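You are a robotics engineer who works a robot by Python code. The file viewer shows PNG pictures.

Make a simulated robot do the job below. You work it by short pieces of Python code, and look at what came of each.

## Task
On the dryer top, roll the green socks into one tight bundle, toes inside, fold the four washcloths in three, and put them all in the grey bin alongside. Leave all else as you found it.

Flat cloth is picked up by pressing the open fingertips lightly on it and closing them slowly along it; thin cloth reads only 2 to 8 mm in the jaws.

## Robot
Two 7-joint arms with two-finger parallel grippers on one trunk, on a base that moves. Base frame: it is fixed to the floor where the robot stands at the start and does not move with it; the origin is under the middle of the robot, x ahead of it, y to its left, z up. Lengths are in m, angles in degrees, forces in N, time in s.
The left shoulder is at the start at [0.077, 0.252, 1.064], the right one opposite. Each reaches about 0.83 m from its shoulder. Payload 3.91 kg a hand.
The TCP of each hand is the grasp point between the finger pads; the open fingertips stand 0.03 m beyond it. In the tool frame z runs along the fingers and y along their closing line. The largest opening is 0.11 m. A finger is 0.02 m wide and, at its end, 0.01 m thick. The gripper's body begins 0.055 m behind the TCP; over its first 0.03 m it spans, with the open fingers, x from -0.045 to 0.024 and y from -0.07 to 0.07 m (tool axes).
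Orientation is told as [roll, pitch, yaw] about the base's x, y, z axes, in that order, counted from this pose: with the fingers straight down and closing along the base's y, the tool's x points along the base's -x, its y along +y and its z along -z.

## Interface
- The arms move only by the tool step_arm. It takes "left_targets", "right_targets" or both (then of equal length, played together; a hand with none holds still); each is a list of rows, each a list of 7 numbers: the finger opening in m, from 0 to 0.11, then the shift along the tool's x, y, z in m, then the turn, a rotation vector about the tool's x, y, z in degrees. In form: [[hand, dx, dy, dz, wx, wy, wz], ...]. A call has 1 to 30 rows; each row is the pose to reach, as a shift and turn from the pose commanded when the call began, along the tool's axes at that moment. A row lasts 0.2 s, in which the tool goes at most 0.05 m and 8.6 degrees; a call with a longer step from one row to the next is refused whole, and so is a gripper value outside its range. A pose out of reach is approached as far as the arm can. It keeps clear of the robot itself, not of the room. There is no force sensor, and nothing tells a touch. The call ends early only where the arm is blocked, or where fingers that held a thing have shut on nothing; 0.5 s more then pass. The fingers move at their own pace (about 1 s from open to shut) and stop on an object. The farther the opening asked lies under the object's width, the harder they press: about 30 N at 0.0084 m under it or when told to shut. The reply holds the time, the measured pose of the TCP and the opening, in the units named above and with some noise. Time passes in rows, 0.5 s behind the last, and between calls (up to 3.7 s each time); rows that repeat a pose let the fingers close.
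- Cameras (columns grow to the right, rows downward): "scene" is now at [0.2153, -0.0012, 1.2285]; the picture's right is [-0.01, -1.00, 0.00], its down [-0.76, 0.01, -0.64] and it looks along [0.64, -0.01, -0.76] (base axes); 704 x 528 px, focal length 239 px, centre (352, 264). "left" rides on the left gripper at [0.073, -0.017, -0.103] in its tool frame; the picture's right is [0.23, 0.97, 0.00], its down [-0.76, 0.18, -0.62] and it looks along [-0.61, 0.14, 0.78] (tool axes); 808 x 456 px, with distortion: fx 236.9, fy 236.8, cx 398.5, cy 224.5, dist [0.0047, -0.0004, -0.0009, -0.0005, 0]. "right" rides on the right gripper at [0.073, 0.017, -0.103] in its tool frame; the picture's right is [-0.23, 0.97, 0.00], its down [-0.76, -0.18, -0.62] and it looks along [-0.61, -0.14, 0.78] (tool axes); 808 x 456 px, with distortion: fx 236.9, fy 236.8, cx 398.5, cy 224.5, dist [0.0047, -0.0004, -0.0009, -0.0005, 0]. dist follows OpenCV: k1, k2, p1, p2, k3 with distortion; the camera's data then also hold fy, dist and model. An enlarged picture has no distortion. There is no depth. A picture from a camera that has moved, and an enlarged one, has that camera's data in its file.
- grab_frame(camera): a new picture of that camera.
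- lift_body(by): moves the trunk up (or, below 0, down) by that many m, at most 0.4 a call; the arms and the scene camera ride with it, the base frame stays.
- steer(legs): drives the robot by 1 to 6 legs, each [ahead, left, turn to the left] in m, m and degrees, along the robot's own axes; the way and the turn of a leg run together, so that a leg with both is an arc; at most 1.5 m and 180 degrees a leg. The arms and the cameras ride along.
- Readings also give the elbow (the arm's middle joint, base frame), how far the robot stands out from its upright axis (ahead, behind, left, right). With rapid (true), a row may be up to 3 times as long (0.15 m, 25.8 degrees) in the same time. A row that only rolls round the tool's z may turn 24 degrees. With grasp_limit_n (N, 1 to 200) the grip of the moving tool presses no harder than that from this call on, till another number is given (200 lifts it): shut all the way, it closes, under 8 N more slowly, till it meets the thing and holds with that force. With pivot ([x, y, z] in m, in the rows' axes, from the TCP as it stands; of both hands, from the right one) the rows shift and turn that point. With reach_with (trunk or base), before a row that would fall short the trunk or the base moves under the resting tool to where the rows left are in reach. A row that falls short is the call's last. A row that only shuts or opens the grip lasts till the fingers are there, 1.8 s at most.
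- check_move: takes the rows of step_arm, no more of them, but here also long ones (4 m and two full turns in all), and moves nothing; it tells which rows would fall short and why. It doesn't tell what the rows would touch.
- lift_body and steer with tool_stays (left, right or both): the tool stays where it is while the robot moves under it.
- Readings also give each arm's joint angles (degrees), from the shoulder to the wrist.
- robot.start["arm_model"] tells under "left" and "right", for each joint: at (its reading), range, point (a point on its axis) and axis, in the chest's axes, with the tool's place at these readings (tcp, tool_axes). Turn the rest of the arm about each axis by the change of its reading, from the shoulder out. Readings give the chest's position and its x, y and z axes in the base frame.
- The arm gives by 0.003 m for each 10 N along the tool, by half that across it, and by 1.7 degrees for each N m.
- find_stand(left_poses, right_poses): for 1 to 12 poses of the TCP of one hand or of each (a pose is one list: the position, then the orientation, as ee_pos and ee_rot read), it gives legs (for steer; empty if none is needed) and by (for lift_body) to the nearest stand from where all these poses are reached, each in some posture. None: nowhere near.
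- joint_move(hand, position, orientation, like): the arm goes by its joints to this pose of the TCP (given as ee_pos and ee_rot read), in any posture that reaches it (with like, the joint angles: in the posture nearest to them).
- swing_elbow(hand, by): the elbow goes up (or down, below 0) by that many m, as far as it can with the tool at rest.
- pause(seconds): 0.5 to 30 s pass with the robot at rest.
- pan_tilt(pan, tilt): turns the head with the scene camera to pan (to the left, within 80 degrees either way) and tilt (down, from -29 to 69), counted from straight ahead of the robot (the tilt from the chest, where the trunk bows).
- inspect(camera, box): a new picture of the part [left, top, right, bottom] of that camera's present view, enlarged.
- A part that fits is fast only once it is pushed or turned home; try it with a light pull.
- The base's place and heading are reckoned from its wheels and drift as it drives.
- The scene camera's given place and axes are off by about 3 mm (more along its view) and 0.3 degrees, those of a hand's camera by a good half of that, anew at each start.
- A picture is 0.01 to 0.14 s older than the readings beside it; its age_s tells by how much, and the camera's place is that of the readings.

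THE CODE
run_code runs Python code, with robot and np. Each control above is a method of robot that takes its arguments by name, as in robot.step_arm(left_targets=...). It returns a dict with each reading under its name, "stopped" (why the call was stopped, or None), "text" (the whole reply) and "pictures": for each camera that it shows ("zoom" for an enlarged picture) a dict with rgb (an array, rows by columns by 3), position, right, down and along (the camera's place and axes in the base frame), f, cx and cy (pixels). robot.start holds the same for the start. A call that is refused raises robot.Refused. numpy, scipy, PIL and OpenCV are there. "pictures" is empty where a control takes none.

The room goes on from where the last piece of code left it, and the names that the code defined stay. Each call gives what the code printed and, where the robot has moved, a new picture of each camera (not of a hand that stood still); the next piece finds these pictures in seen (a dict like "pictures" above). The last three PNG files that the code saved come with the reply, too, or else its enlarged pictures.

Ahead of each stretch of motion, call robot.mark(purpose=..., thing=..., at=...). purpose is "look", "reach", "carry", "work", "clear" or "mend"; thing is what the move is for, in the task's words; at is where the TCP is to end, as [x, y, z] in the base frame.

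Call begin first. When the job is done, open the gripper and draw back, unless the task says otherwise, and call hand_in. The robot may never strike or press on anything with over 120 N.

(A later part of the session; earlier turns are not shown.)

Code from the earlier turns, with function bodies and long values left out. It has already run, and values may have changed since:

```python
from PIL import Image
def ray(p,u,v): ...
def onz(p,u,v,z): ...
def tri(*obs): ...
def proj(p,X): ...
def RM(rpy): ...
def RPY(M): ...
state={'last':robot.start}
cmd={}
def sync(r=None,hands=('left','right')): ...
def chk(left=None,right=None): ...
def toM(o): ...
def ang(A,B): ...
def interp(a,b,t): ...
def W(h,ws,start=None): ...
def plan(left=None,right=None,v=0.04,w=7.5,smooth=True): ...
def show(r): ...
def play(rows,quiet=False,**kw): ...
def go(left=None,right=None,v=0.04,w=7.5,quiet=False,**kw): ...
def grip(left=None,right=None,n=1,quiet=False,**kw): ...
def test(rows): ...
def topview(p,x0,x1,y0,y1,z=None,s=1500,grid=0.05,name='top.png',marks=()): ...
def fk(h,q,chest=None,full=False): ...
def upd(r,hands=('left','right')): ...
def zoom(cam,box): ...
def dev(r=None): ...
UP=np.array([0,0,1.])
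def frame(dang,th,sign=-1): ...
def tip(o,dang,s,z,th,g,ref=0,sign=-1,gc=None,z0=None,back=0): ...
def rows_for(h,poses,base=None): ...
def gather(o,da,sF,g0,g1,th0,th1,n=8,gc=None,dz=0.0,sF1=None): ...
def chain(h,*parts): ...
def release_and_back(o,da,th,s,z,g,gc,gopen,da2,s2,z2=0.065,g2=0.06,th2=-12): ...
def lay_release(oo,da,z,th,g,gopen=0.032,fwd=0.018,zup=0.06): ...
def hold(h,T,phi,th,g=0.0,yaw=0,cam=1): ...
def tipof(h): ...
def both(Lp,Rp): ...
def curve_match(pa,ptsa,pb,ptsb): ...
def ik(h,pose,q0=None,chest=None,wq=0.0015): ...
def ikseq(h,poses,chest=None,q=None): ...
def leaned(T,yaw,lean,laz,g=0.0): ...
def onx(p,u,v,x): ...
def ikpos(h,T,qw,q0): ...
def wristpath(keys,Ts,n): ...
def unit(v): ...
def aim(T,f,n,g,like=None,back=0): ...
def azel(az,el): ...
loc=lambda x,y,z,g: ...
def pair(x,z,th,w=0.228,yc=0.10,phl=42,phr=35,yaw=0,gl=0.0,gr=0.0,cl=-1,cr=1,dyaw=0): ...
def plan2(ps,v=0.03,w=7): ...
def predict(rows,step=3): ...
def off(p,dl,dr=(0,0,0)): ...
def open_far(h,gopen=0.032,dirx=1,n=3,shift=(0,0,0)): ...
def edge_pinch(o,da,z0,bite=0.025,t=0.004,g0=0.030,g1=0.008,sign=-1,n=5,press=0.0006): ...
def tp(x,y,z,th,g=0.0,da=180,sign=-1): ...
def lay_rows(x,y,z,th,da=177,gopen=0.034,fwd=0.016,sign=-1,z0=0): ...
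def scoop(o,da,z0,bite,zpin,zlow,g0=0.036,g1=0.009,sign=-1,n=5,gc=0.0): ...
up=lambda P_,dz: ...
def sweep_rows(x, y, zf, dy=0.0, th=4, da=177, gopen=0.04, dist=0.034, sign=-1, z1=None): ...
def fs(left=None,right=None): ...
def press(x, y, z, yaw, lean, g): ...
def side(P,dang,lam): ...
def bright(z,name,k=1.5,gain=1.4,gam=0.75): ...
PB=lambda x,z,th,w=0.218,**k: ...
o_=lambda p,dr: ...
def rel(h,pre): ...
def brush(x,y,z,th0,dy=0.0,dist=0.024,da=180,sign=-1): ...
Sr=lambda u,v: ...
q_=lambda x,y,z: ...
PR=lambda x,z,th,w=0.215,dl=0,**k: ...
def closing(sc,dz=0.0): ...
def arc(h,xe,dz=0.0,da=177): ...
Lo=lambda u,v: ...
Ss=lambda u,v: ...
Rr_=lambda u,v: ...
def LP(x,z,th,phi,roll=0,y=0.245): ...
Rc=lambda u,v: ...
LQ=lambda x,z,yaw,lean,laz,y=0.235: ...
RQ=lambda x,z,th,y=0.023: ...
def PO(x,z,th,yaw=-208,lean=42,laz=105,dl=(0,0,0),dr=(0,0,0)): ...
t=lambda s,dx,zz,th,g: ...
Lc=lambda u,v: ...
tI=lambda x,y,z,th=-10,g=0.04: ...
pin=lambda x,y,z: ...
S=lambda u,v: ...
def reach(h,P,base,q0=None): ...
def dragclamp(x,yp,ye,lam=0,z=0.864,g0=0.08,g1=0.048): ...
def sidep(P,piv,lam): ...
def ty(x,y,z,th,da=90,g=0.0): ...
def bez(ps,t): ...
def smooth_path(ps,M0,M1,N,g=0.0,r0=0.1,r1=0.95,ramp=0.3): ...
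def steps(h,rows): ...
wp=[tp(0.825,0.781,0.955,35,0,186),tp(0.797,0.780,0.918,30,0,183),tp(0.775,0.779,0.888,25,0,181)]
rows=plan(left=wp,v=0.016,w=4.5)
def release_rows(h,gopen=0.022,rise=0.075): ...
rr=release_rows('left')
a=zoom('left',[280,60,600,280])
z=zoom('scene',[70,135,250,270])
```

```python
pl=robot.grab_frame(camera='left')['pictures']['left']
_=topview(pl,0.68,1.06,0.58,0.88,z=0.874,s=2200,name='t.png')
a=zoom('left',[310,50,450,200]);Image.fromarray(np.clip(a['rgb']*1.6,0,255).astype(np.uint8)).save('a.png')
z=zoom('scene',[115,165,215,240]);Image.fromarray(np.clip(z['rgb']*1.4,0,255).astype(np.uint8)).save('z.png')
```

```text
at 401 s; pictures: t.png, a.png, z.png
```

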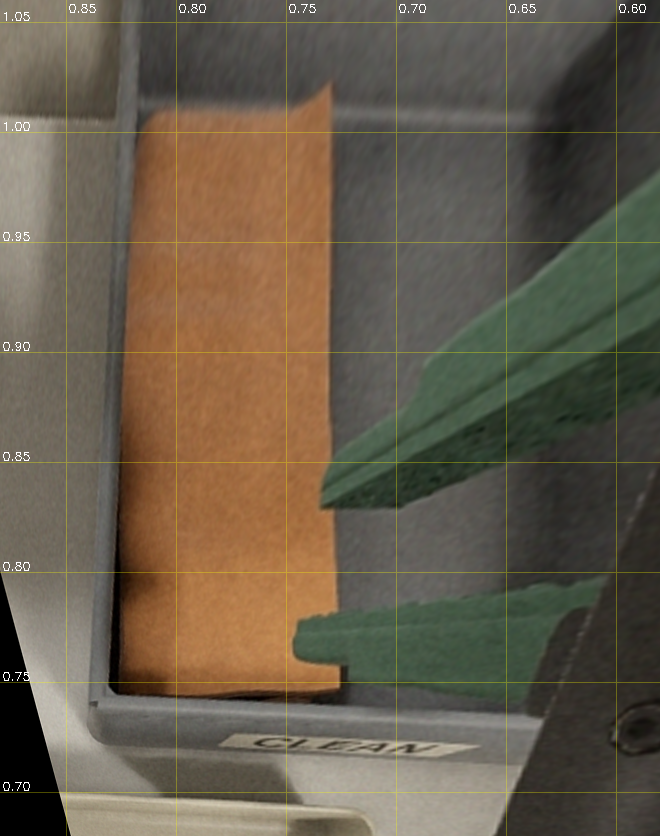

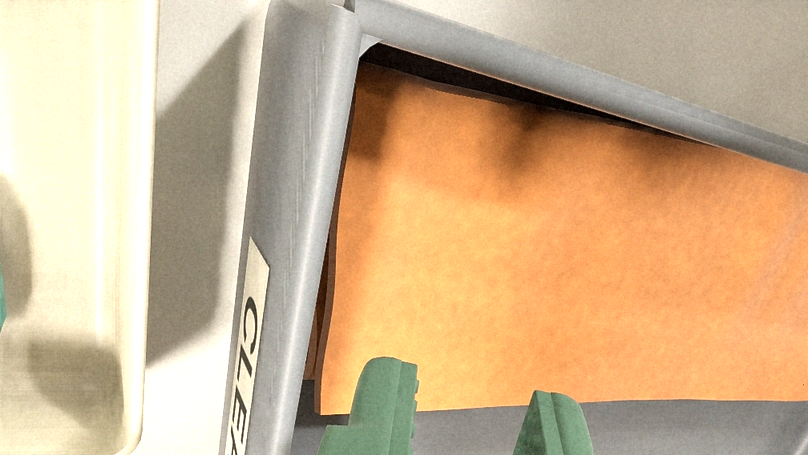

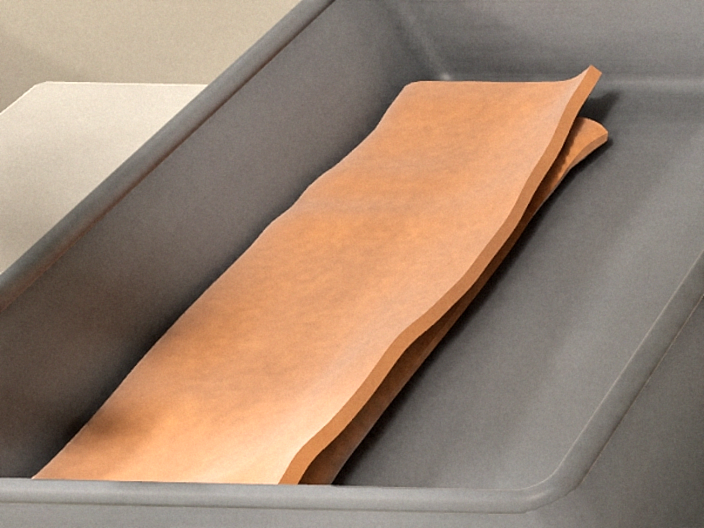

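```python
def dragclamp(x,yend,edge,lam=0,z=0.864,bite=0.030,th=35):
    def t(y,zz,g,gc=None):
        P=tip((x,y),90,0,zz,th,g,-1,sign=-1,gc=gc,z0=0)
        return sidep(P,(x,y,zz),lam) if lam else P
    yp=yend-bite;ye=edge+0.017-bite;c=np.cos(np.radians(th))
    g0=min(0.105,(edge+0.013-yp)/c);g1=(edge+0.016-ye)/c
    dn=t(yp,z,g0);n=max(2,int(np.ceil((ye-yp)/0.011)))
    dr=[t(yp+(ye-yp)*k/n,z,g0+(g1-g0)*k/n) for k in range(1,n+1)]
    cl=[t(ye+0.002,z,g1-0.009),t(ye+0.004,z+0.001,g1-0.017)]+[t(ye+0.006,z+0.002,0.013,0.0)]*2
    return dn,dr,cl
def ctr(P): return P[0]+0.03*P[1][:,2]
def approach(dn,N,via,dz=0.02):
    e=up(dn,dz);T0=tipof('left');T1=ctr(e)
    rr=smooth_path([T0]+via+[T1+UP*0.09,T1],cmd['left'][1],e[1],N,r0=0.02,r1=0.9,ramp=0.2)
    g0=cmd['left'][2]
    return [(p,M,g0+(e[2]-g0)*min(1,(k+1)/(0.7*N))) for k,(p,M,_) in enumerate(rr)]
for lam in (0,-10):
    dn,dr,cl=dragclamp(0.497,0.26,0.297,lam)
    ap=approach(dn,19,[(0.66,0.62,1.0),(0.52,0.30,1.0)])
    steps('left',ap);predict({'left':ap+[dn]+dr},3)
    q=None
    for P_ in ap+[dn]: q,e,a_,el=ik('left',P_,q)
    print(el.round(3),dn[2])
for P_ in ap[1::2]:
    n=P_[1][:,1];T=ctr(P_);print((T+n*P_[2]/2).round(3),(T-n*P_[2]/2).round(3))
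s=seen['scene'];print([tri((s,*u),(pl,*v)) for u,v in [((143,256),(292,197))]])
```

```text
19 rows, max step [0.04  8.287]
left (q4,q5,q6,q7,elbow z) [(106, 85, -80, -58, np.float64(1.1)), (121, 91, -78, -59, np.float64(1.1)), (130, 97, -72, -67, np.float64(1.11)), (133, 99, -65, -74, np.float64(1.11)), (132, 91, -59, -75, np.float64(1.1)), (132, 75, -55, -71, np.float64(1.05)), (132, 72, -54, -72, np.float64(1.04)), (134, 74, -54, -74, np.float64(1.04)), (135, 75, -54, -74, np.float64(1.05))]
[0.548 0.7   1.039] 0.09766196710091647
19 rows, max step [0.04  8.247]
left (q4,q5,q6,q7,elbow z) [(106, 86, -81, -58, np.float64(1.1)), (119, 94, -79, -60, np.float64(1.1)), (127, 103, -73, -68, np.float64(1.11)), (129, 107, -66, -77, np.float64(1.11)), (127, 102, -59, -80, np.float64(1.09)), (127, 88, -54, -78, np.float64(1.04)), (127, 85, -52, -79, np.float64(1.03)), (129, 88, -53, -81, np.float64(1.04)), (129, 89, -53, -82, np.float64(1.04))]
[0.546 0.703 1.034] 0.09766196710091647
[0.75  0.759 0.971] [0.72  0.759 0.957]
[0.723 0.693 0.984] [0.683 0.698 0.965]
[0.691 0.615 0.994] [0.644 0.632 0.97 ]
[0.657 0.533 1.   ] [0.607 0.567 0.97 ]
[0.62  0.451 1.003] [0.575 0.503 0.965]
[0.58  0.37  0.999] [0.545 0.439 0.953]
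[0.537 0.294 0.984] [0.517 0.373 0.93 ]
[0.503 0.239 0.937] [0.493 0.319 0.882]
[0.497 0.23  0.889] [0.487 0.31  0.834]
[(array([0.6903, 0.7251, 0.888 ]), [0.00022791514513175712, 0.00022791514513169253])]
at 401 s; pictures: none, as the robot has not moved
```

```python
dn,dr,cl=dragclamp(0.497,0.26,0.297,0)
ap=approach(dn,19,[(0.66,0.62,1.0),(0.52,0.30,1.0)],dz=0.015)
steps('left',ap)
robot.mark(purpose='reach',thing='folded blue washcloth',at=dn[0].round(3).tolist())
play({'left':ap});print(dev())
a=zoom('left',[250,60,600,280]);Image.fromarray(np.clip(a['rgb']*1.3,0,255).astype(np.uint8)).save('a.png')
```

```text
19 rows, max step [0.04  8.287]
t 405.0 stopped: None
  left [0.4972, 0.2881, 0.8748] [34.9, 0.0, -179.8] g 0.0962 q [120.4, 26.3, -95.8, 131.5, 73.5, -52.6, -70.4] elb [0.549, 0.7, 1.0541]
  right [0.5419, 0.0416, 0.9486] [1.9, 0.1, -89.7] g 0.0402 q [156.7, 67.4, -113.5, 133.9, -76.4, 86.6, -26.4] elb [0.374, -0.2219, 1.1429]
{'left': [0.0002, 0.0009, -0.0008], 'right': [0.0002, 0.0007, 0.0004]}
at 405 s; pictures: scene, left, a.png
```

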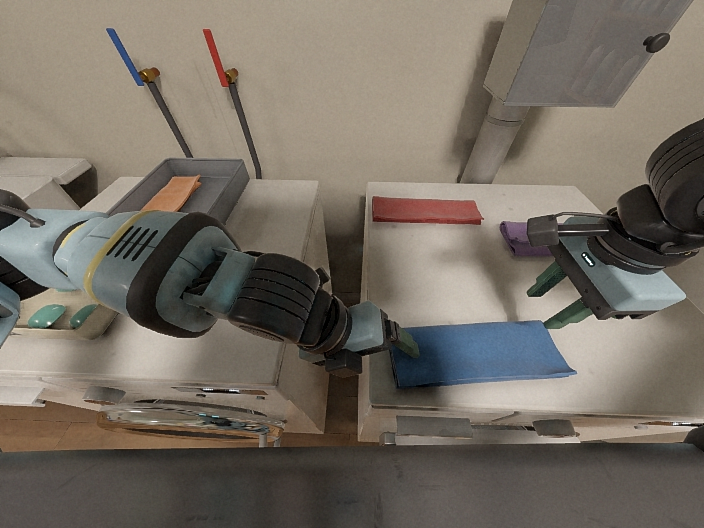

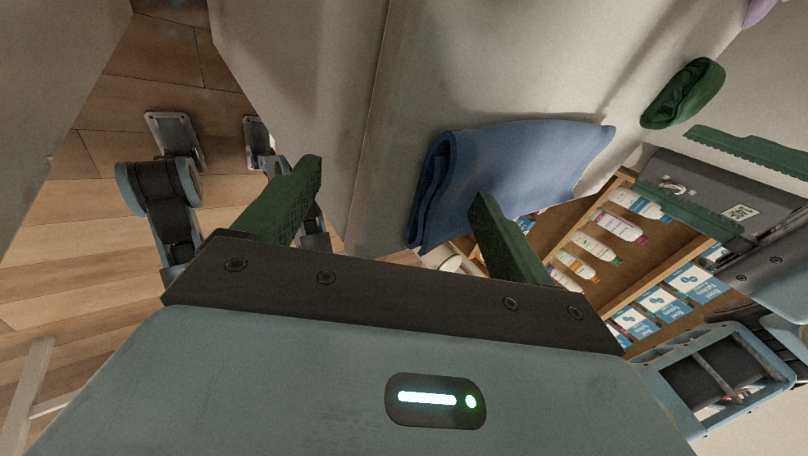

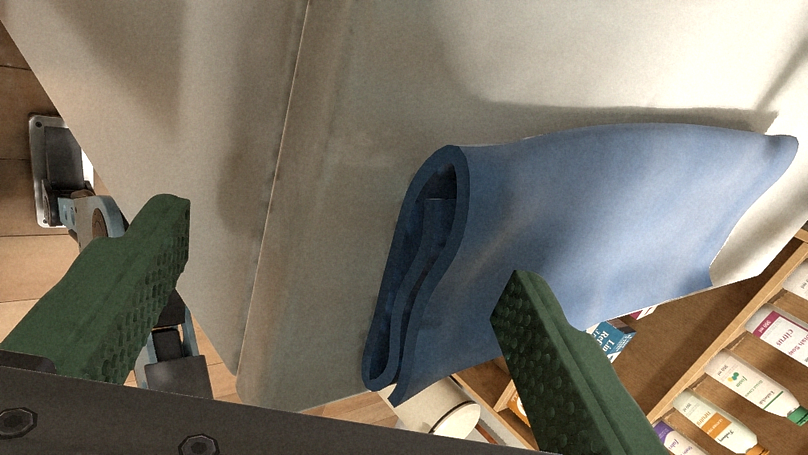

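```python
print([onz(a,*uv,0.853).round(3) for uv in [(303,30),(275,180),(245,350)]],[onz(a,*uv,0.855).round(3) for uv in [(402,205),(378,300),(364,380)]],[onz(a,*uv,0.872).round(3) for uv in [(468,190),(420,300),(397,405)]])
```

```text
[array([0.556, 0.302, 0.853]), array([0.525, 0.303, 0.853]), array([0.474, 0.305, 0.853])] [array([0.518, 0.262, 0.855]), array([0.484, 0.259, 0.855]), array([0.444, 0.252, 0.855])] [array([0.53 , 0.258, 0.872]), array([0.496, 0.26 , 0.872]), array([0.446, 0.25 , 0.872])]
at 405 s; pictures: none, as the robot has not moved
```

```python
robot.mark(purpose='reach',thing='folded blue washcloth (slide its end over the edge)',at=dr[-1][0].round(3).tolist())
play({'left':[up(dn,0.006),up(dn,0.001),dn]+dr});print(dev())
a=zoom('left',[280,90,540,250]);Image.fromarray(np.clip(a['rgb']*1.5,0,255).astype(np.uint8)).save('a.png')
z=zoom('scene',[320,310,440,400]);Image.fromarray(np.clip(z['rgb']*1.3,0,255).astype(np.uint8)).save('z.png')
```

```text
t 407.1 stopped: None
  left [0.4971, 0.3162, 0.8786] [34.9, 0.2, 179.9] g 0.0562 q [120.9, 32.0, -95.7, 134.7, 75.6, -52.3, -74.0] elb [0.5348, 0.73, 1.057]
  right [0.5418, 0.0415, 0.9485] [1.9, 0.1, -89.7] g 0.0402 q [156.6, 67.4, -113.5, 133.9, -76.4, 86.6, -26.4] elb [0.374, -0.2219, 1.1429]
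{'left': [0.0001, 0.0005, 0.0002], 'right': [0.0001, 0.0006, 0.0003]}
at 407 s; pictures: scene, left, a.png, z.png
```

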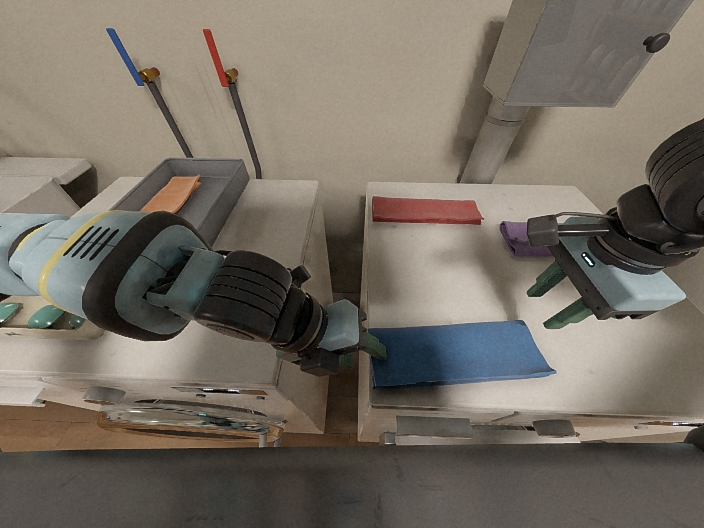

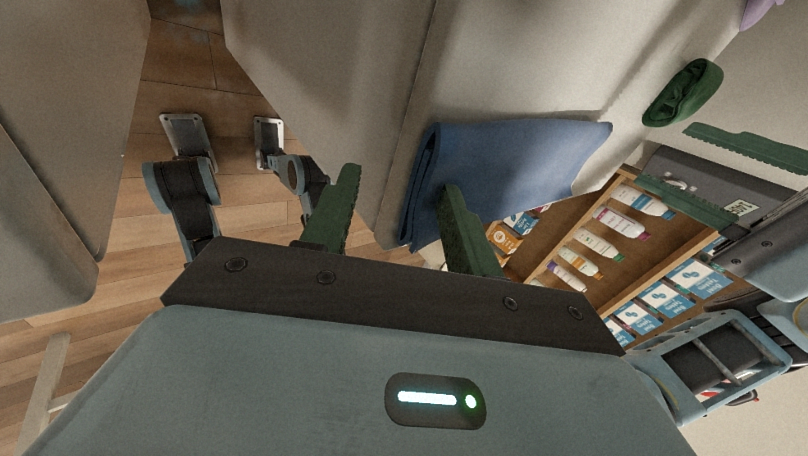

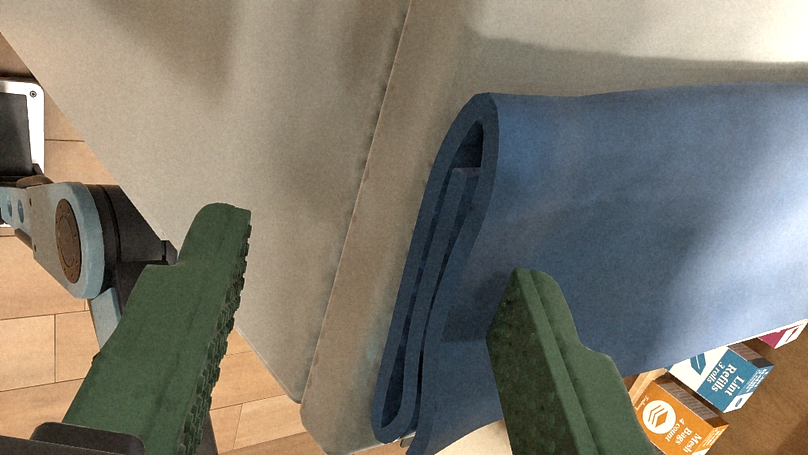

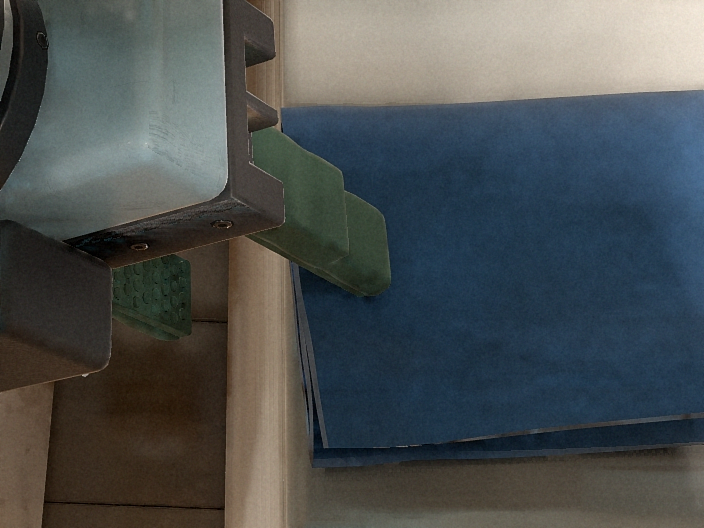

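```python
r=robot.grab_frame(camera='left');print(r['text'][:400]);print([round(x[2],4) for x in dr],cmd['left'])
a=zoom('left',[280,90,540,250]);Image.fromarray(np.clip(a['rgb']*1.5,0,255).astype(np.uint8)).save('a.png')
```

```text
taken
[np.float64(0.0852), np.float64(0.0728), np.float64(0.0603), np.float64(0.0479), np.float64(0.0354)] (array([0.497 , 0.3157, 0.8784]), array([[ 1.    , -0.    , -0.    ],
       [-0.    , -0.8192, -0.5736],
       [ 0.    ,  0.5736, -0.8192]]), np.float64(0.03540246307408218))
at 408 s; pictures: a.png
```

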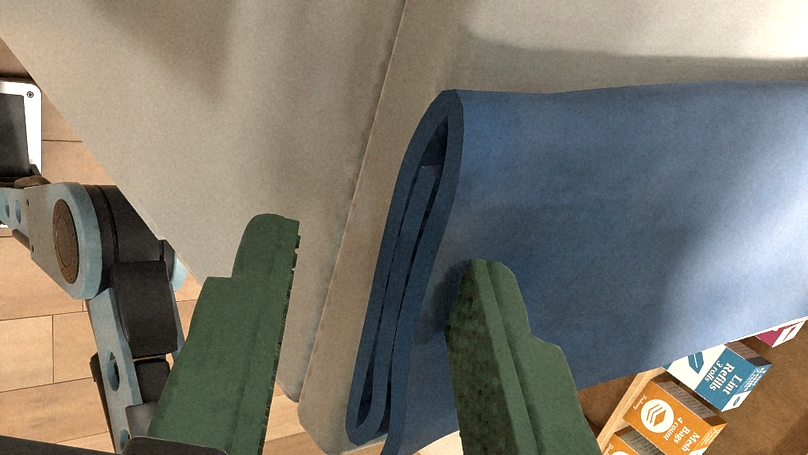

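```python
print([onz(a,*uv,0.843).round(3) for uv in [(400,20),(350,210),(305,380)]],[onz(a,*uv,0.855).round(3) for uv in [(400,170),(374,280),(348,420)]],[onz(a,*uv,0.868).round(3) for uv in [(458,160),(428,270),(397,430)]])
P_=cmd['left'];n=P_[1][:,1];T=ctr(P_);print(T+n*P_[2]/2,T-n*P_[2]/2,proj(a,[T+n*P_[2]/2+[0.008,0,0],T-n*P_[2]/2+[0.008,0,0]]))
z=zoom('scene',[320,310,440,400]);Image.fromarray(np.clip(z['rgb']*1.3,0,255).astype(np.uint8)).save('z.png')
```

```text
[array([0.546, 0.298, 0.843]), array([0.507, 0.3  , 0.843]), array([0.459, 0.302, 0.843])] [array([0.522, 0.299, 0.855]), array([0.496, 0.298, 0.855]), array([0.452, 0.295, 0.855])] [array([0.53 , 0.298, 0.868]), array([0.506, 0.297, 0.868]), array([0.458, 0.289, 0.868])]
[0.497 0.284 0.864] [0.497  0.313  0.8437] [[458.0319 259.0511]
 [298.3926 225.8847]]
at 408 s; pictures: z.png
```

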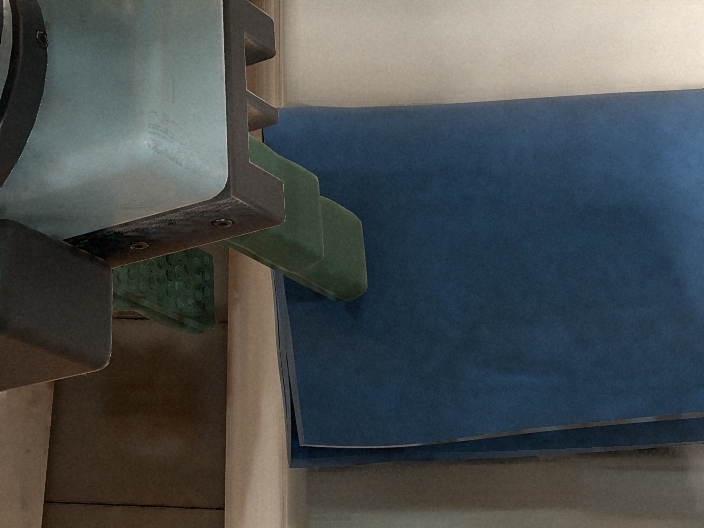

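```python
def tq(x,y,zz,g,gc=None,lam=0,th=35):
    P=tip((x,y),90,0,zz,th,g,-1,sign=-1,gc=gc,z0=0)
    return sidep(P,(x,y,zz),lam) if lam else P
x=0.495
robot.mark(purpose='mend',thing='folded blue washcloth (deeper bite)',at=tq(x,0.284,0.864,0.055)[0].round(3).tolist())
rr=[tq(x,0.283,0.873,0.043),tq(x,0.276,0.876,0.05),tq(x,0.268,0.873,0.055),tq(x,0.267,0.866,0.055),tq(x,0.267,0.8635,0.055),tq(x,0.276,0.8635,0.055),tq(x,0.285,0.8635,0.055)]
play({'left':rr});print(dev())
a=zoom('left',[280,90,540,250]);Image.fromarray(np.clip(a['rgb']*1.5,0,255).astype(np.uint8)).save('a.png')
z=zoom('scene',[320,310,440,400]);Image.fromarray(np.clip(z['rgb']*1.3,0,255).astype(np.uint8)).save('z.png')
```

```text
t 409.6 stopped: None
  left [0.495, 0.3249, 0.8725] [35.2, -0.1, 179.9] g 0.0554 q [120.5, 33.8, -97.0, 135.6, 74.8, -51.1, -74.7] elb [0.5299, 0.7402, 1.0559]
  right [0.5417, 0.0416, 0.9485] [1.9, 0.1, -89.7] g 0.0402 q [156.5, 67.4, -113.6, 134.0, -76.6, 86.5, -26.4] elb [0.3739, -0.2219, 1.144]
{'left': [0.0, 0.0002, 0.0002], 'right': [0.0, 0.0007, 0.0003]}
at 410 s; pictures: scene, left, a.png, z.png
```

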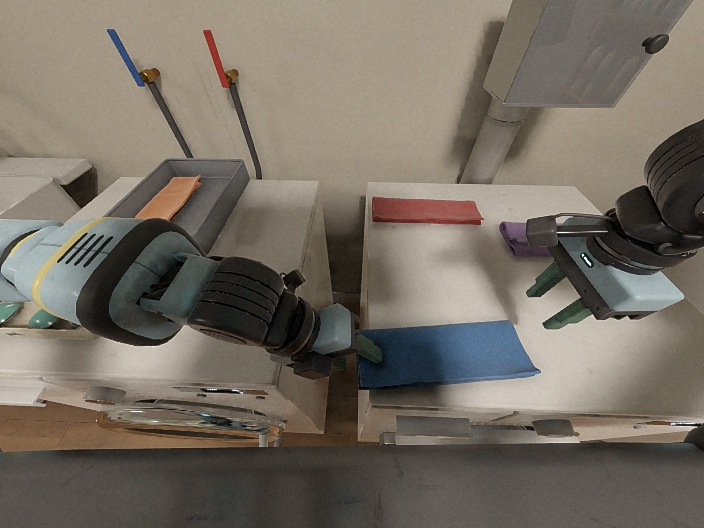

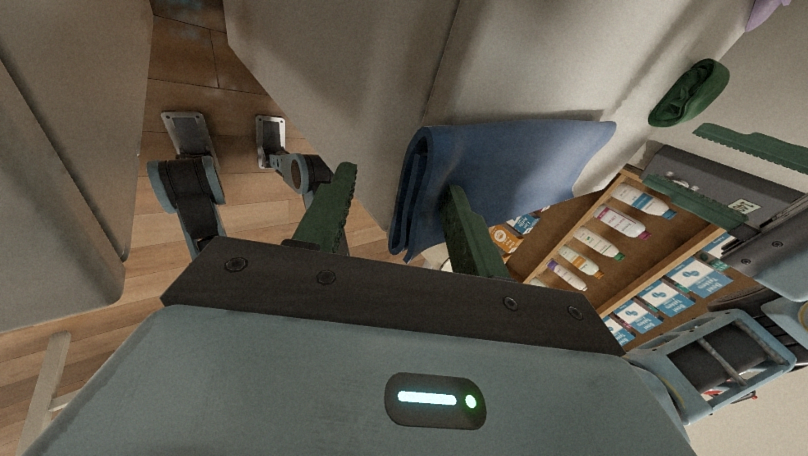

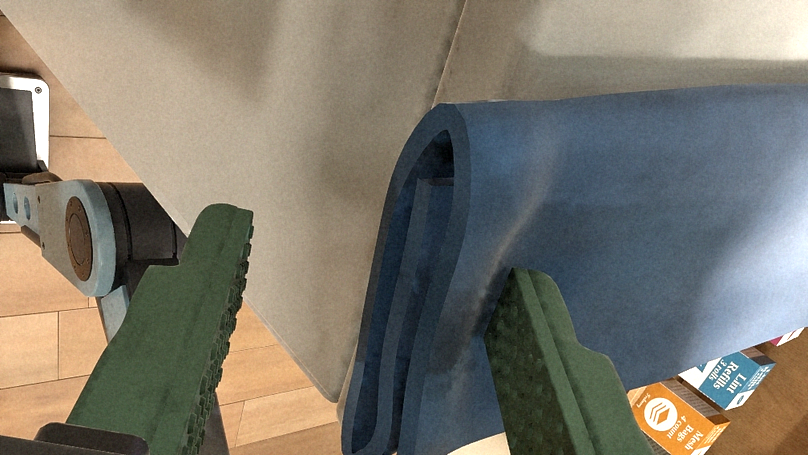

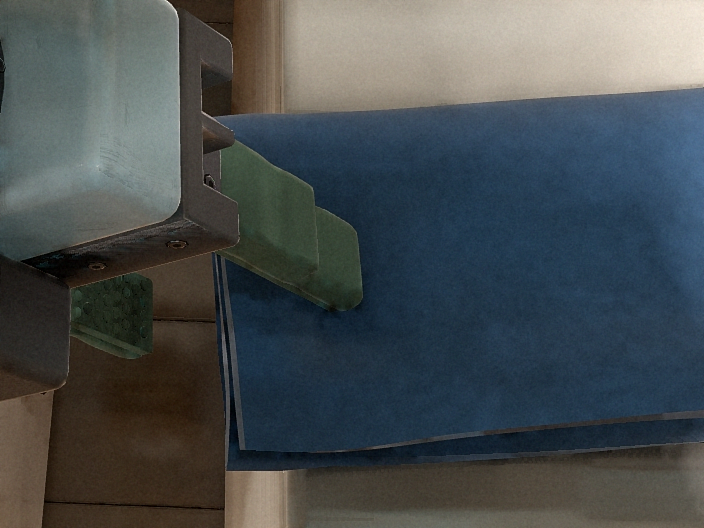

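```python
ye=onz(z,218,300,0.853);print(ye,onz(z,228,300,0.868),onz(z,283,60,0.854),onz(z,232,60,0.843))
for uv in [(378,240),(368,290),(358,340)]:
    o,d=ray(a,*uv);print([(o+d*(y-o[1])/d[1]).round(4) for y in (0.310,0.314)])
```

```text
[0.4991 0.3165 0.853 ] [0.4943 0.3144 0.868 ] [0.5673 0.2957 0.854 ] [0.573  0.3102 0.843 ]
[array([0.5047, 0.31  , 0.8491]), array([0.5076, 0.314 , 0.8535])]
[array([0.4929, 0.31  , 0.8501]), array([0.4963, 0.314 , 0.8544])]
[array([0.4798, 0.31  , 0.8512]), array([0.4839, 0.314 , 0.8555])]
at 410 s; pictures: none, as the robot has not moved
```

```python
def close3(x,y,lam=0,z=0.8635,g0=0.055):
    gs=np.arange(g0-0.007,0.012,-0.007);out=[]
    for g in gs:
        th=np.interp(g,[0.013,0.025,0.04,0.055],[36,40,40,35]);k=np.clip((0.03-g)/0.017,0,1)
        out.append(tq(x,y+0.005*k,z+0.003*k,g,None,lam,th))
    return out+[tq(x,y+0.005,z+0.003,0.013,0.0,lam,36)]*2
robot.mark(purpose='reach',thing='folded blue washcloth',at=close3(x,0.285)[-1][0].round(3).tolist())
play({'left':close3(x,0.285)});print(dev())
a=zoom('left',[280,90,540,250]);Image.fromarray(np.clip(a['rgb']*1.6,0,255).astype(np.uint8)).save('a.png')
```

```text
t 412.0 stopped: None
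  left [0.4952, 0.313, 0.8876] [36.1, -0.1, 179.8] g 0.0076 q [121.4, 32.0, -95.0, 134.9, 76.5, -51.5, -73.7] elb [0.5349, 0.7309, 1.0618]
  right [0.5418, 0.0415, 0.9485] [1.9, 0.1, -89.7] g 0.0402 q [156.5, 67.4, -113.6, 134.0, -76.5, 86.5, -26.4] elb [0.3739, -0.2219, 1.144]
{'left': [0.0002, 0.0001, 0.0007], 'right': [0.0001, 0.0006, 0.0003]}
at 412 s; pictures: scene, left, a.png
```

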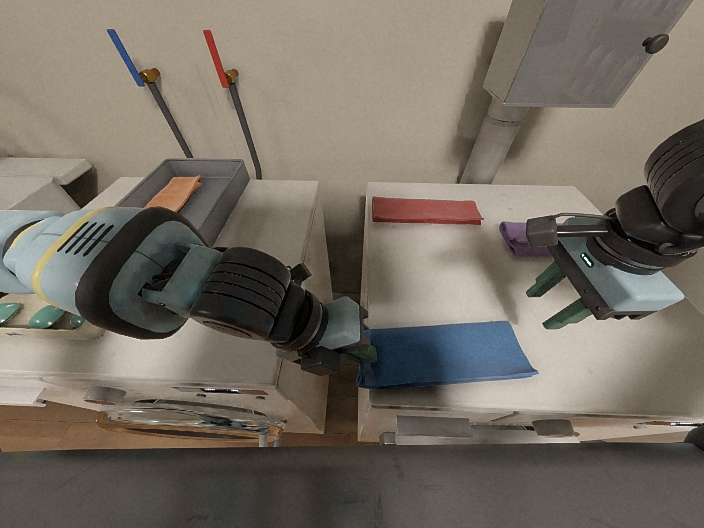

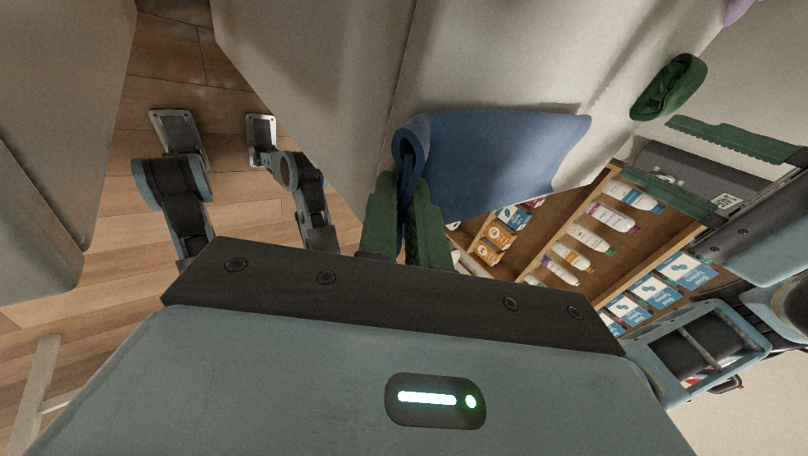

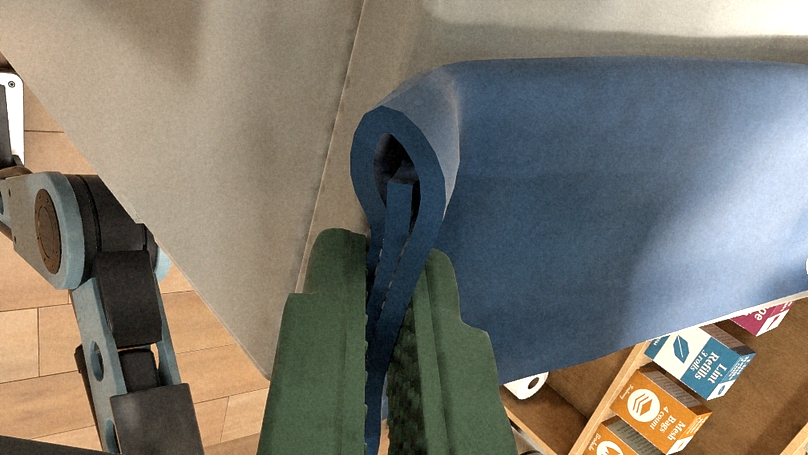

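```python
e=tp(0.60,0.262,1.13,50,0,95)
rr=smooth_path([tipof('left'),(0.50,0.285,0.97),(0.56,0.25,1.05),ctr(e)],cmd['left'][1],e[1],14,r0=0.05,r1=0.9,ramp=0.35)
steps('left',rr);predict({'left':rr})
robot.mark(purpose='carry',thing='folded blue washcloth',at=[0.765,0.675,0.912])
play({'left':rr});print(dev())
z=zoom('scene',[290,80,530,340]);Image.fromarray(np.clip(z['rgb']*1.3,0,255).astype(np.uint8)).save('z.png')
a=zoom('left',[170,20,490,260]);Image.fromarray(np.clip(a['rgb']*1.5,0,255).astype(np.uint8)).save('a.png')
pl=robot.grab_frame(camera='left')['pictures']['left']
_=topview(pl,0.48,0.74,0.12,0.40,z=0.895,s=2500,name='t.png')
```

```text
14 rows, max step [0.03  2.252]
left (q4,q5,q6,q7,elbow z) [(135, 82, -53, -74, np.float64(1.08)), (130, 93, -54, -77, np.float64(1.11)), (120, 102, -55, -82, np.float64(1.13)), (109, 109, -60, -89, np.float64(1.15)), (107, 111, -61, -90, np.float64(1.15))]
t 415.1 stopped: None
  left [0.5982, 0.286, 1.1495] [50.0, 0.1, -175.1] g 0.0076 q [136.9, 28.1, -70.9, 106.8, 111.7, -60.3, -90.6] elb [0.5311, 0.7109, 1.1549]
  right [0.5418, 0.0416, 0.9485] [1.9, 0.1, -89.7] g 0.0402 q [156.6, 67.4, -113.5, 133.9, -76.4, 86.6, -26.4] elb [0.3739, -0.2219, 1.144]
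{'left': [0.0002, 0.0011, 0.0002], 'right': [0.0001, 0.0007, 0.0003]}
at 416 s; pictures: scene, left, z.png, a.png, t.png
```

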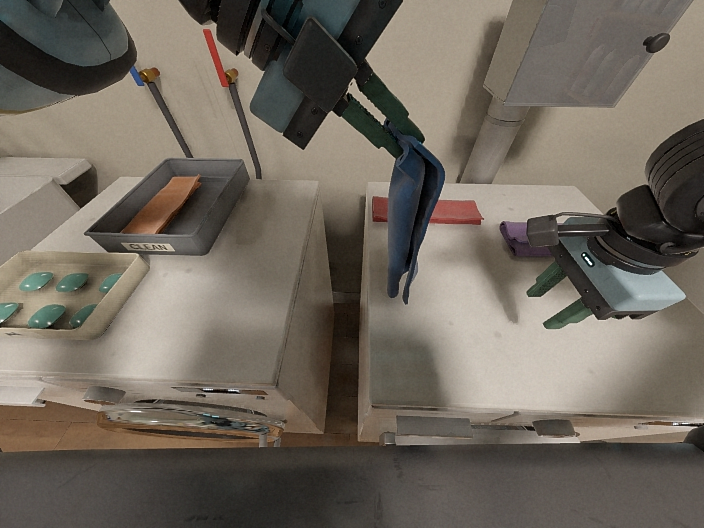

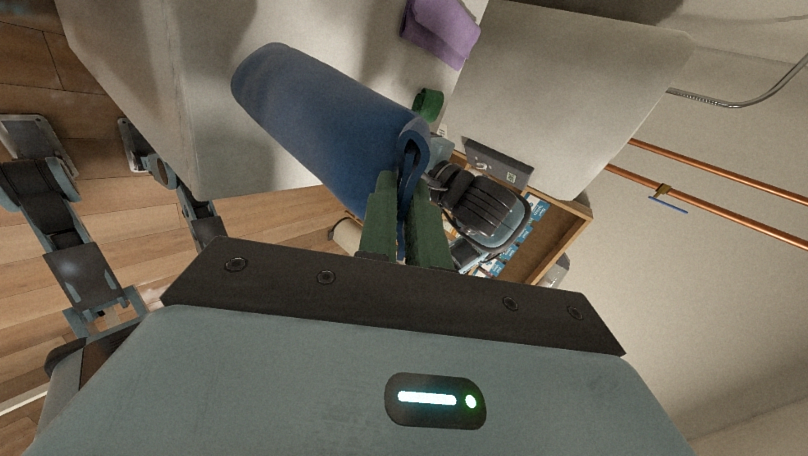

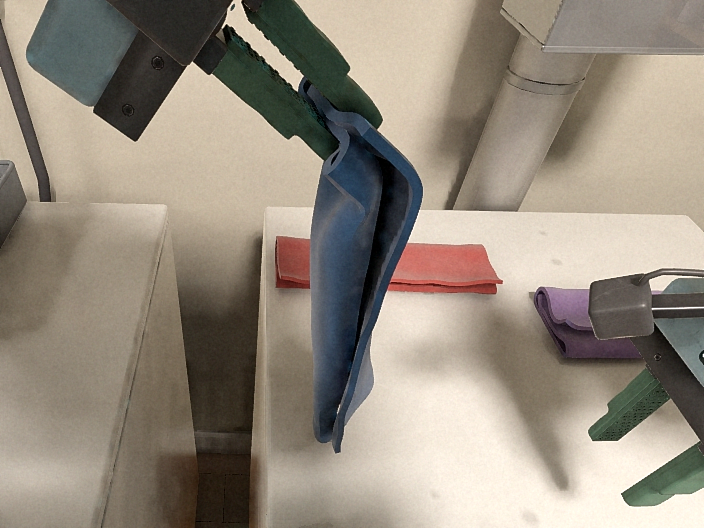

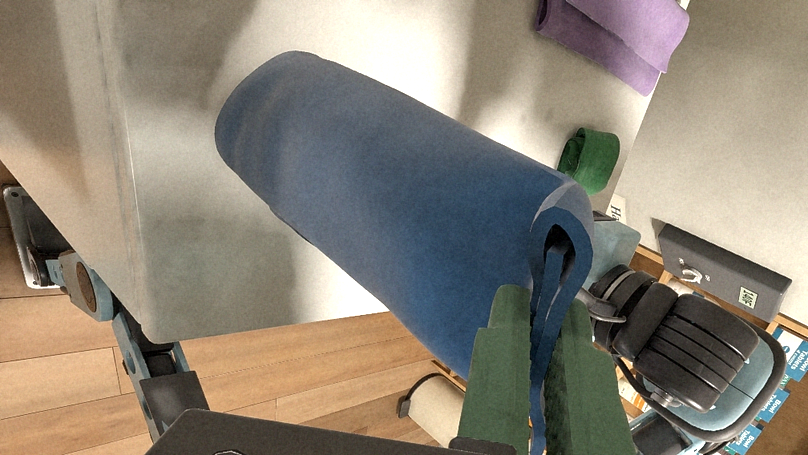

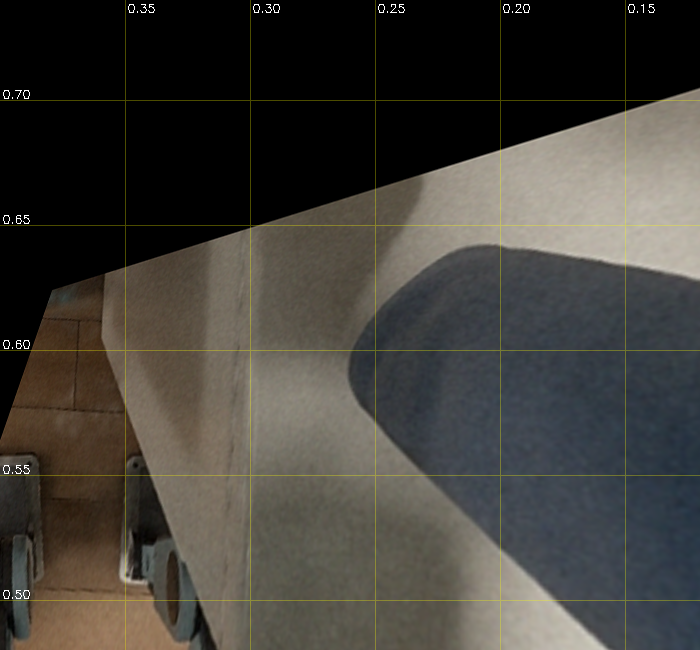

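```python
z=zoom('scene',[360,240,460,315]);Image.fromarray(np.clip(z['rgb']*1.5,0,255).astype(np.uint8)).save('z.png')
for zz in (0.885,0.895,0.905): print(zz,[onz(a,*uv,zz).round(3) for uv in [(218,140),(240,85),(290,52)]],[onz(seen['scene'],*uv,zz).round(3) for uv in [(392,297),(406,303),(417,272)]])
```

```text
0.885 [array([0.583, 0.256, 0.885]), array([0.613, 0.242, 0.885]), array([0.634, 0.213, 0.885])] [array([0.594, 0.256, 0.885]), array([0.582, 0.234, 0.885]), array([0.647, 0.203, 0.885])]
0.895 [array([0.585, 0.26 , 0.895]), array([0.614, 0.246, 0.895]), array([0.635, 0.219, 0.895])] [array([0.588, 0.258, 0.895]), array([0.576, 0.236, 0.895]), array([0.639, 0.207, 0.895])]
0.905 [array([0.588, 0.264, 0.905]), array([0.616, 0.251, 0.905]), array([0.636, 0.224, 0.905])] [array([0.581, 0.26 , 0.905]), array([0.57 , 0.239, 0.905]), array([0.632, 0.21 , 0.905])]
at 418 s; pictures: z.png
```

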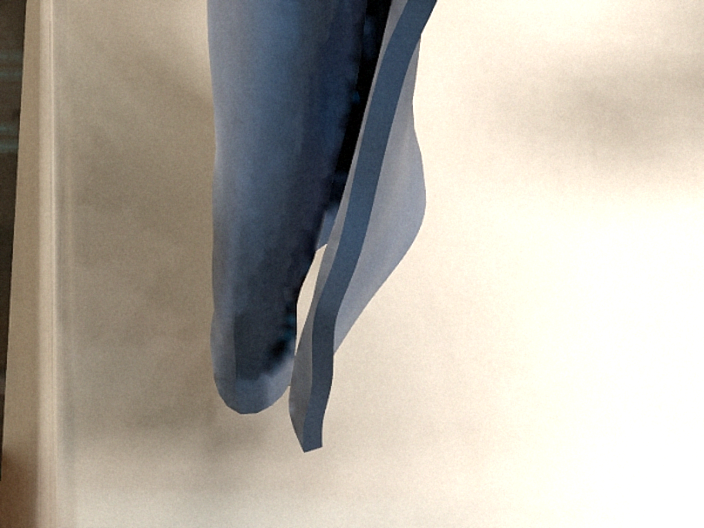

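```python
def endpos(P,fw=0.04,lat=0.005,L=0.237):
    f=P[1][:,2].copy();f[2]=0;f=unit(f);l=np.array([-f[1],f[0],0]);return ctr(P)+fw*f+lat*l-UP*L
e=tp(0.957,0.650,1.116,54,0,214)
car=smooth_path([tipof('left'),(0.62,0.30,1.17),(0.72,0.55,1.17),(0.85,0.69,1.19),(0.94,0.655,1.17),ctr(e)],cmd['left'][1],e[1],26,r0=0.02,r1=0.85)
steps('left',car);predict({'left':car});test({'left':car})
for P_ in car[7::2]: print(endpos(P_).round(3),(P_[0]-0.19*P_[1][:,2]).round(3))
```

```text
26 rows, max step [0.03  9.383]
left (q4,q5,q6,q7,elbow z) [(106, 113, -62, -92, np.float64(1.16)), (109, 110, -63, -85, np.float64(1.16)), (113, 98, -66, -66, np.float64(1.17)), (113, 82, -75, -44, np.float64(1.18)), (105, 69, -86, -28, np.float64(1.19)), (86, 60, -91, -21, np.float64(1.2)), (62, 56, -84, -24, np.float64(1.19)), (53, 55, -79, -26, np.float64(1.17)), (53, 54, -78, -26, np.float64(1.17))]
26 rows: every row is in reach
[0.684 0.351 0.924] [0.57  0.528 1.3  ]
[0.723 0.413 0.929] [0.56  0.548 1.303]
[0.761 0.477 0.933] [0.562 0.553 1.305]
[0.799 0.539 0.936] [0.584 0.549 1.305]
[0.837 0.596 0.936] [0.627 0.544 1.304]
[0.879 0.644 0.934] [0.686 0.544 1.301]
[0.928 0.675 0.925] [0.75  0.549 1.291]
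[0.969 0.68  0.905] [0.791 0.554 1.271]
[0.985 0.677 0.885] [0.807 0.551 1.251]
[0.987 0.677 0.879] [0.809 0.55  1.245]
at 418 s; pictures: scene
```

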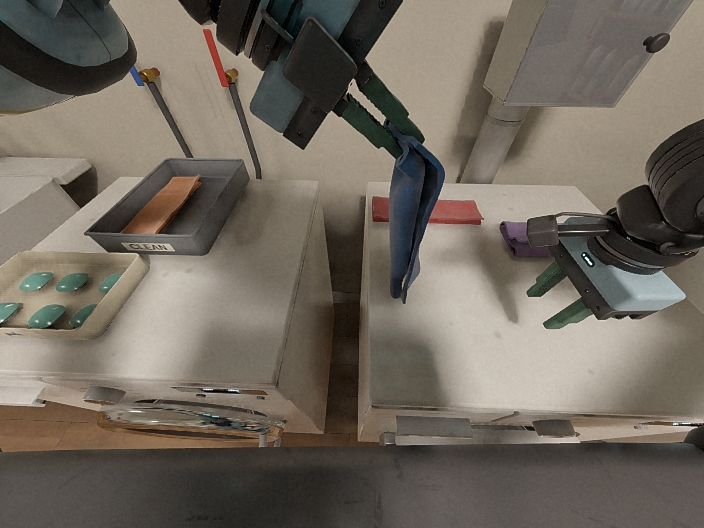

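```python
car=smooth_path([tipof('left'),(0.62,0.30,1.17),(0.72,0.55,1.17),(0.85,0.69,1.19),(0.94,0.655,1.17),ctr(e)],cmd['left'][1],e[1],29,r0=0.02,r1=0.85)
steps('left',car)
play({'left':car});print(dev(),state['last']['chest position'])
def binlook(zz=0.875):
    global a,z,pl
    z=zoom('scene',[100,70,280,230]);Image.fromarray(np.clip(z['rgb']*1.4,0,255).astype(np.uint8)).save('z.png')
    pl=robot.grab_frame(camera='left')['pictures']['left']
    _=topview(pl,0.80,1.08,0.58,0.88,z=zz,s=2500,name='t.png')
binlook()
```

```text
29 rows, max step [0.027 8.408]
t 423.6 stopped: None
  left [0.9369, 0.6363, 1.1342] [54.1, -0.1, -56.1] g 0.0074 q [142.4, 22.4, -97.3, 53.0, 56.2, -77.3, -24.9] elb [0.537, 0.6789, 1.1748]
  right [0.5419, 0.0415, 0.9484] [1.9, 0.1, -89.8] g 0.0402 q [156.5, 67.4, -113.7, 134.0, -76.6, 86.5, -26.4] elb [0.3739, -0.2219, 1.144]
{'left': [0.0, -0.0001, 0.0006], 'right': [0.0002, 0.0006, 0.0002]} [0.2215, 0.3264, 1.0778]
at 424 s; pictures: scene, left, z.png, t.png
```

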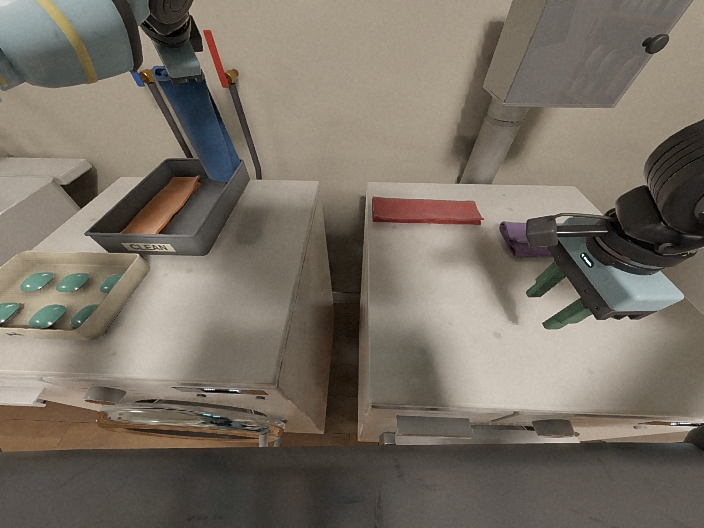

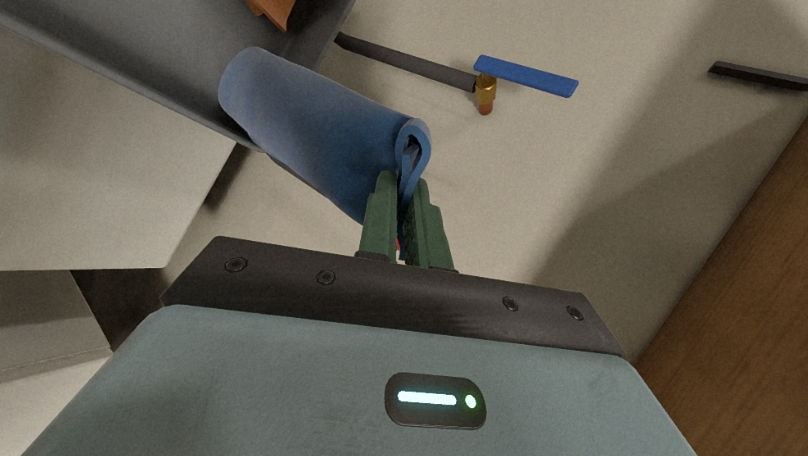

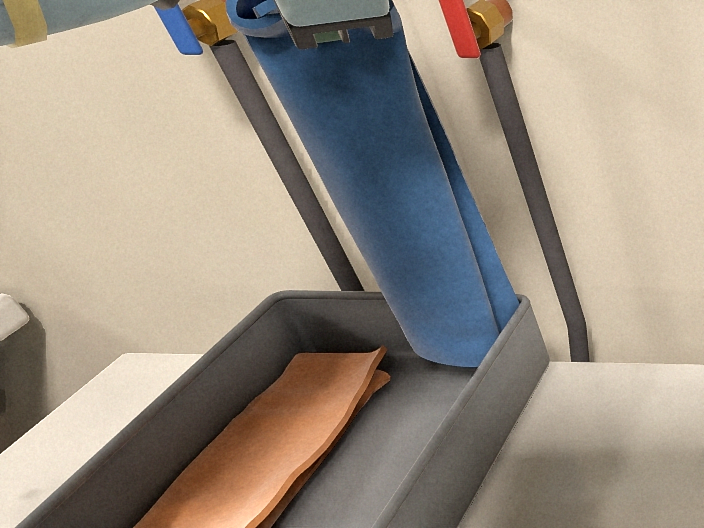

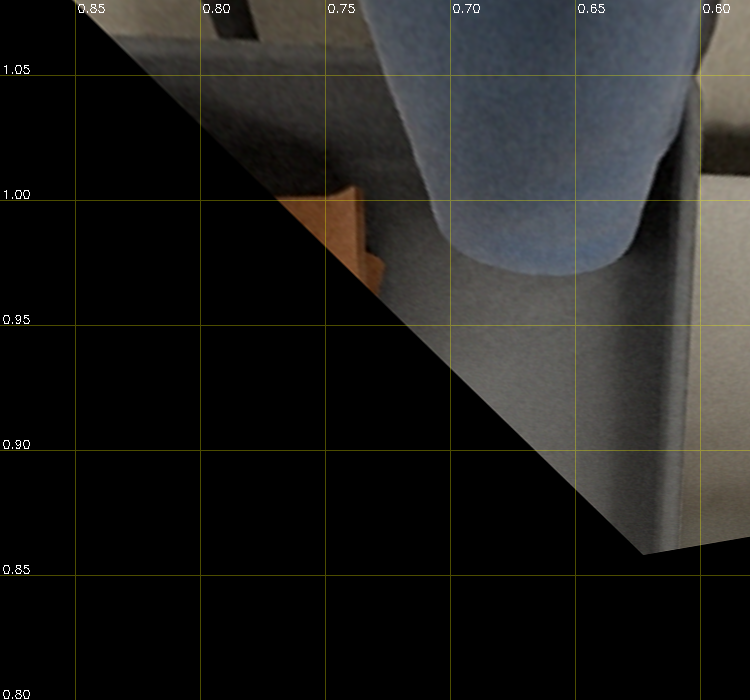

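```python
wp=[tp(0.963,0.659,1.108,54,0,214),tp(0.956,0.661,1.088,53,0,212),tp(0.925,0.666,1.062,51,0,205),tp(0.888,0.671,1.028,46,0,196),tp(0.856,0.674,0.993,40,0,188),tp(0.825,0.676,0.955,35,0,182),tp(0.797,0.678,0.918,30,0,179),tp(0.775,0.679,0.889,25,0,178)]
rows=plan(left=wp,v=[0.008,0.012]+[0.018]*6,w=4.5);steps('left',rows['left']);predict(rows)
play({'left':rows['left'][:13]});rest=rows['left'][13:]
z=zoom('scene',[100,110,300,260]);Image.fromarray(np.clip(z['rgb']*1.4,0,255).astype(np.uint8)).save('z.png');print(tipof('left'))
```

```text
18 rows, max step [0.018 3.968]
left (q4,q5,q6,q7,elbow z) [(56, 56, -75, -25, np.float64(1.16)), (75, 58, -74, -25, np.float64(1.15)), (86, 64, -71, -32, np.float64(1.14)), (92, 71, -68, -41, np.float64(1.12)), (97, 75, -68, -47, np.float64(1.11)), (100, 79, -69, -50, np.float64(1.09)), (100, 79, -69, -50, np.float64(1.09))]
t 427.0 stopped: None
  left [0.8156, 0.675, 0.9894] [36.3, -0.3, -86.5] g 0.0072 q [134.7, 55.3, -94.8, 94.1, 72.6, -68.4, -44.1] elb [0.446, 0.836, 1.111]
  right [0.5419, 0.0416, 0.9485] [1.9, 0.1, -89.8] g 0.0402 q [156.6, 67.4, -113.6, 133.9, -76.4, 86.6, -26.4] elb [0.3739, -0.2219, 1.144]
[0.8327 0.6755 0.9643]
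at 427 s; pictures: scene, left, z.png
```

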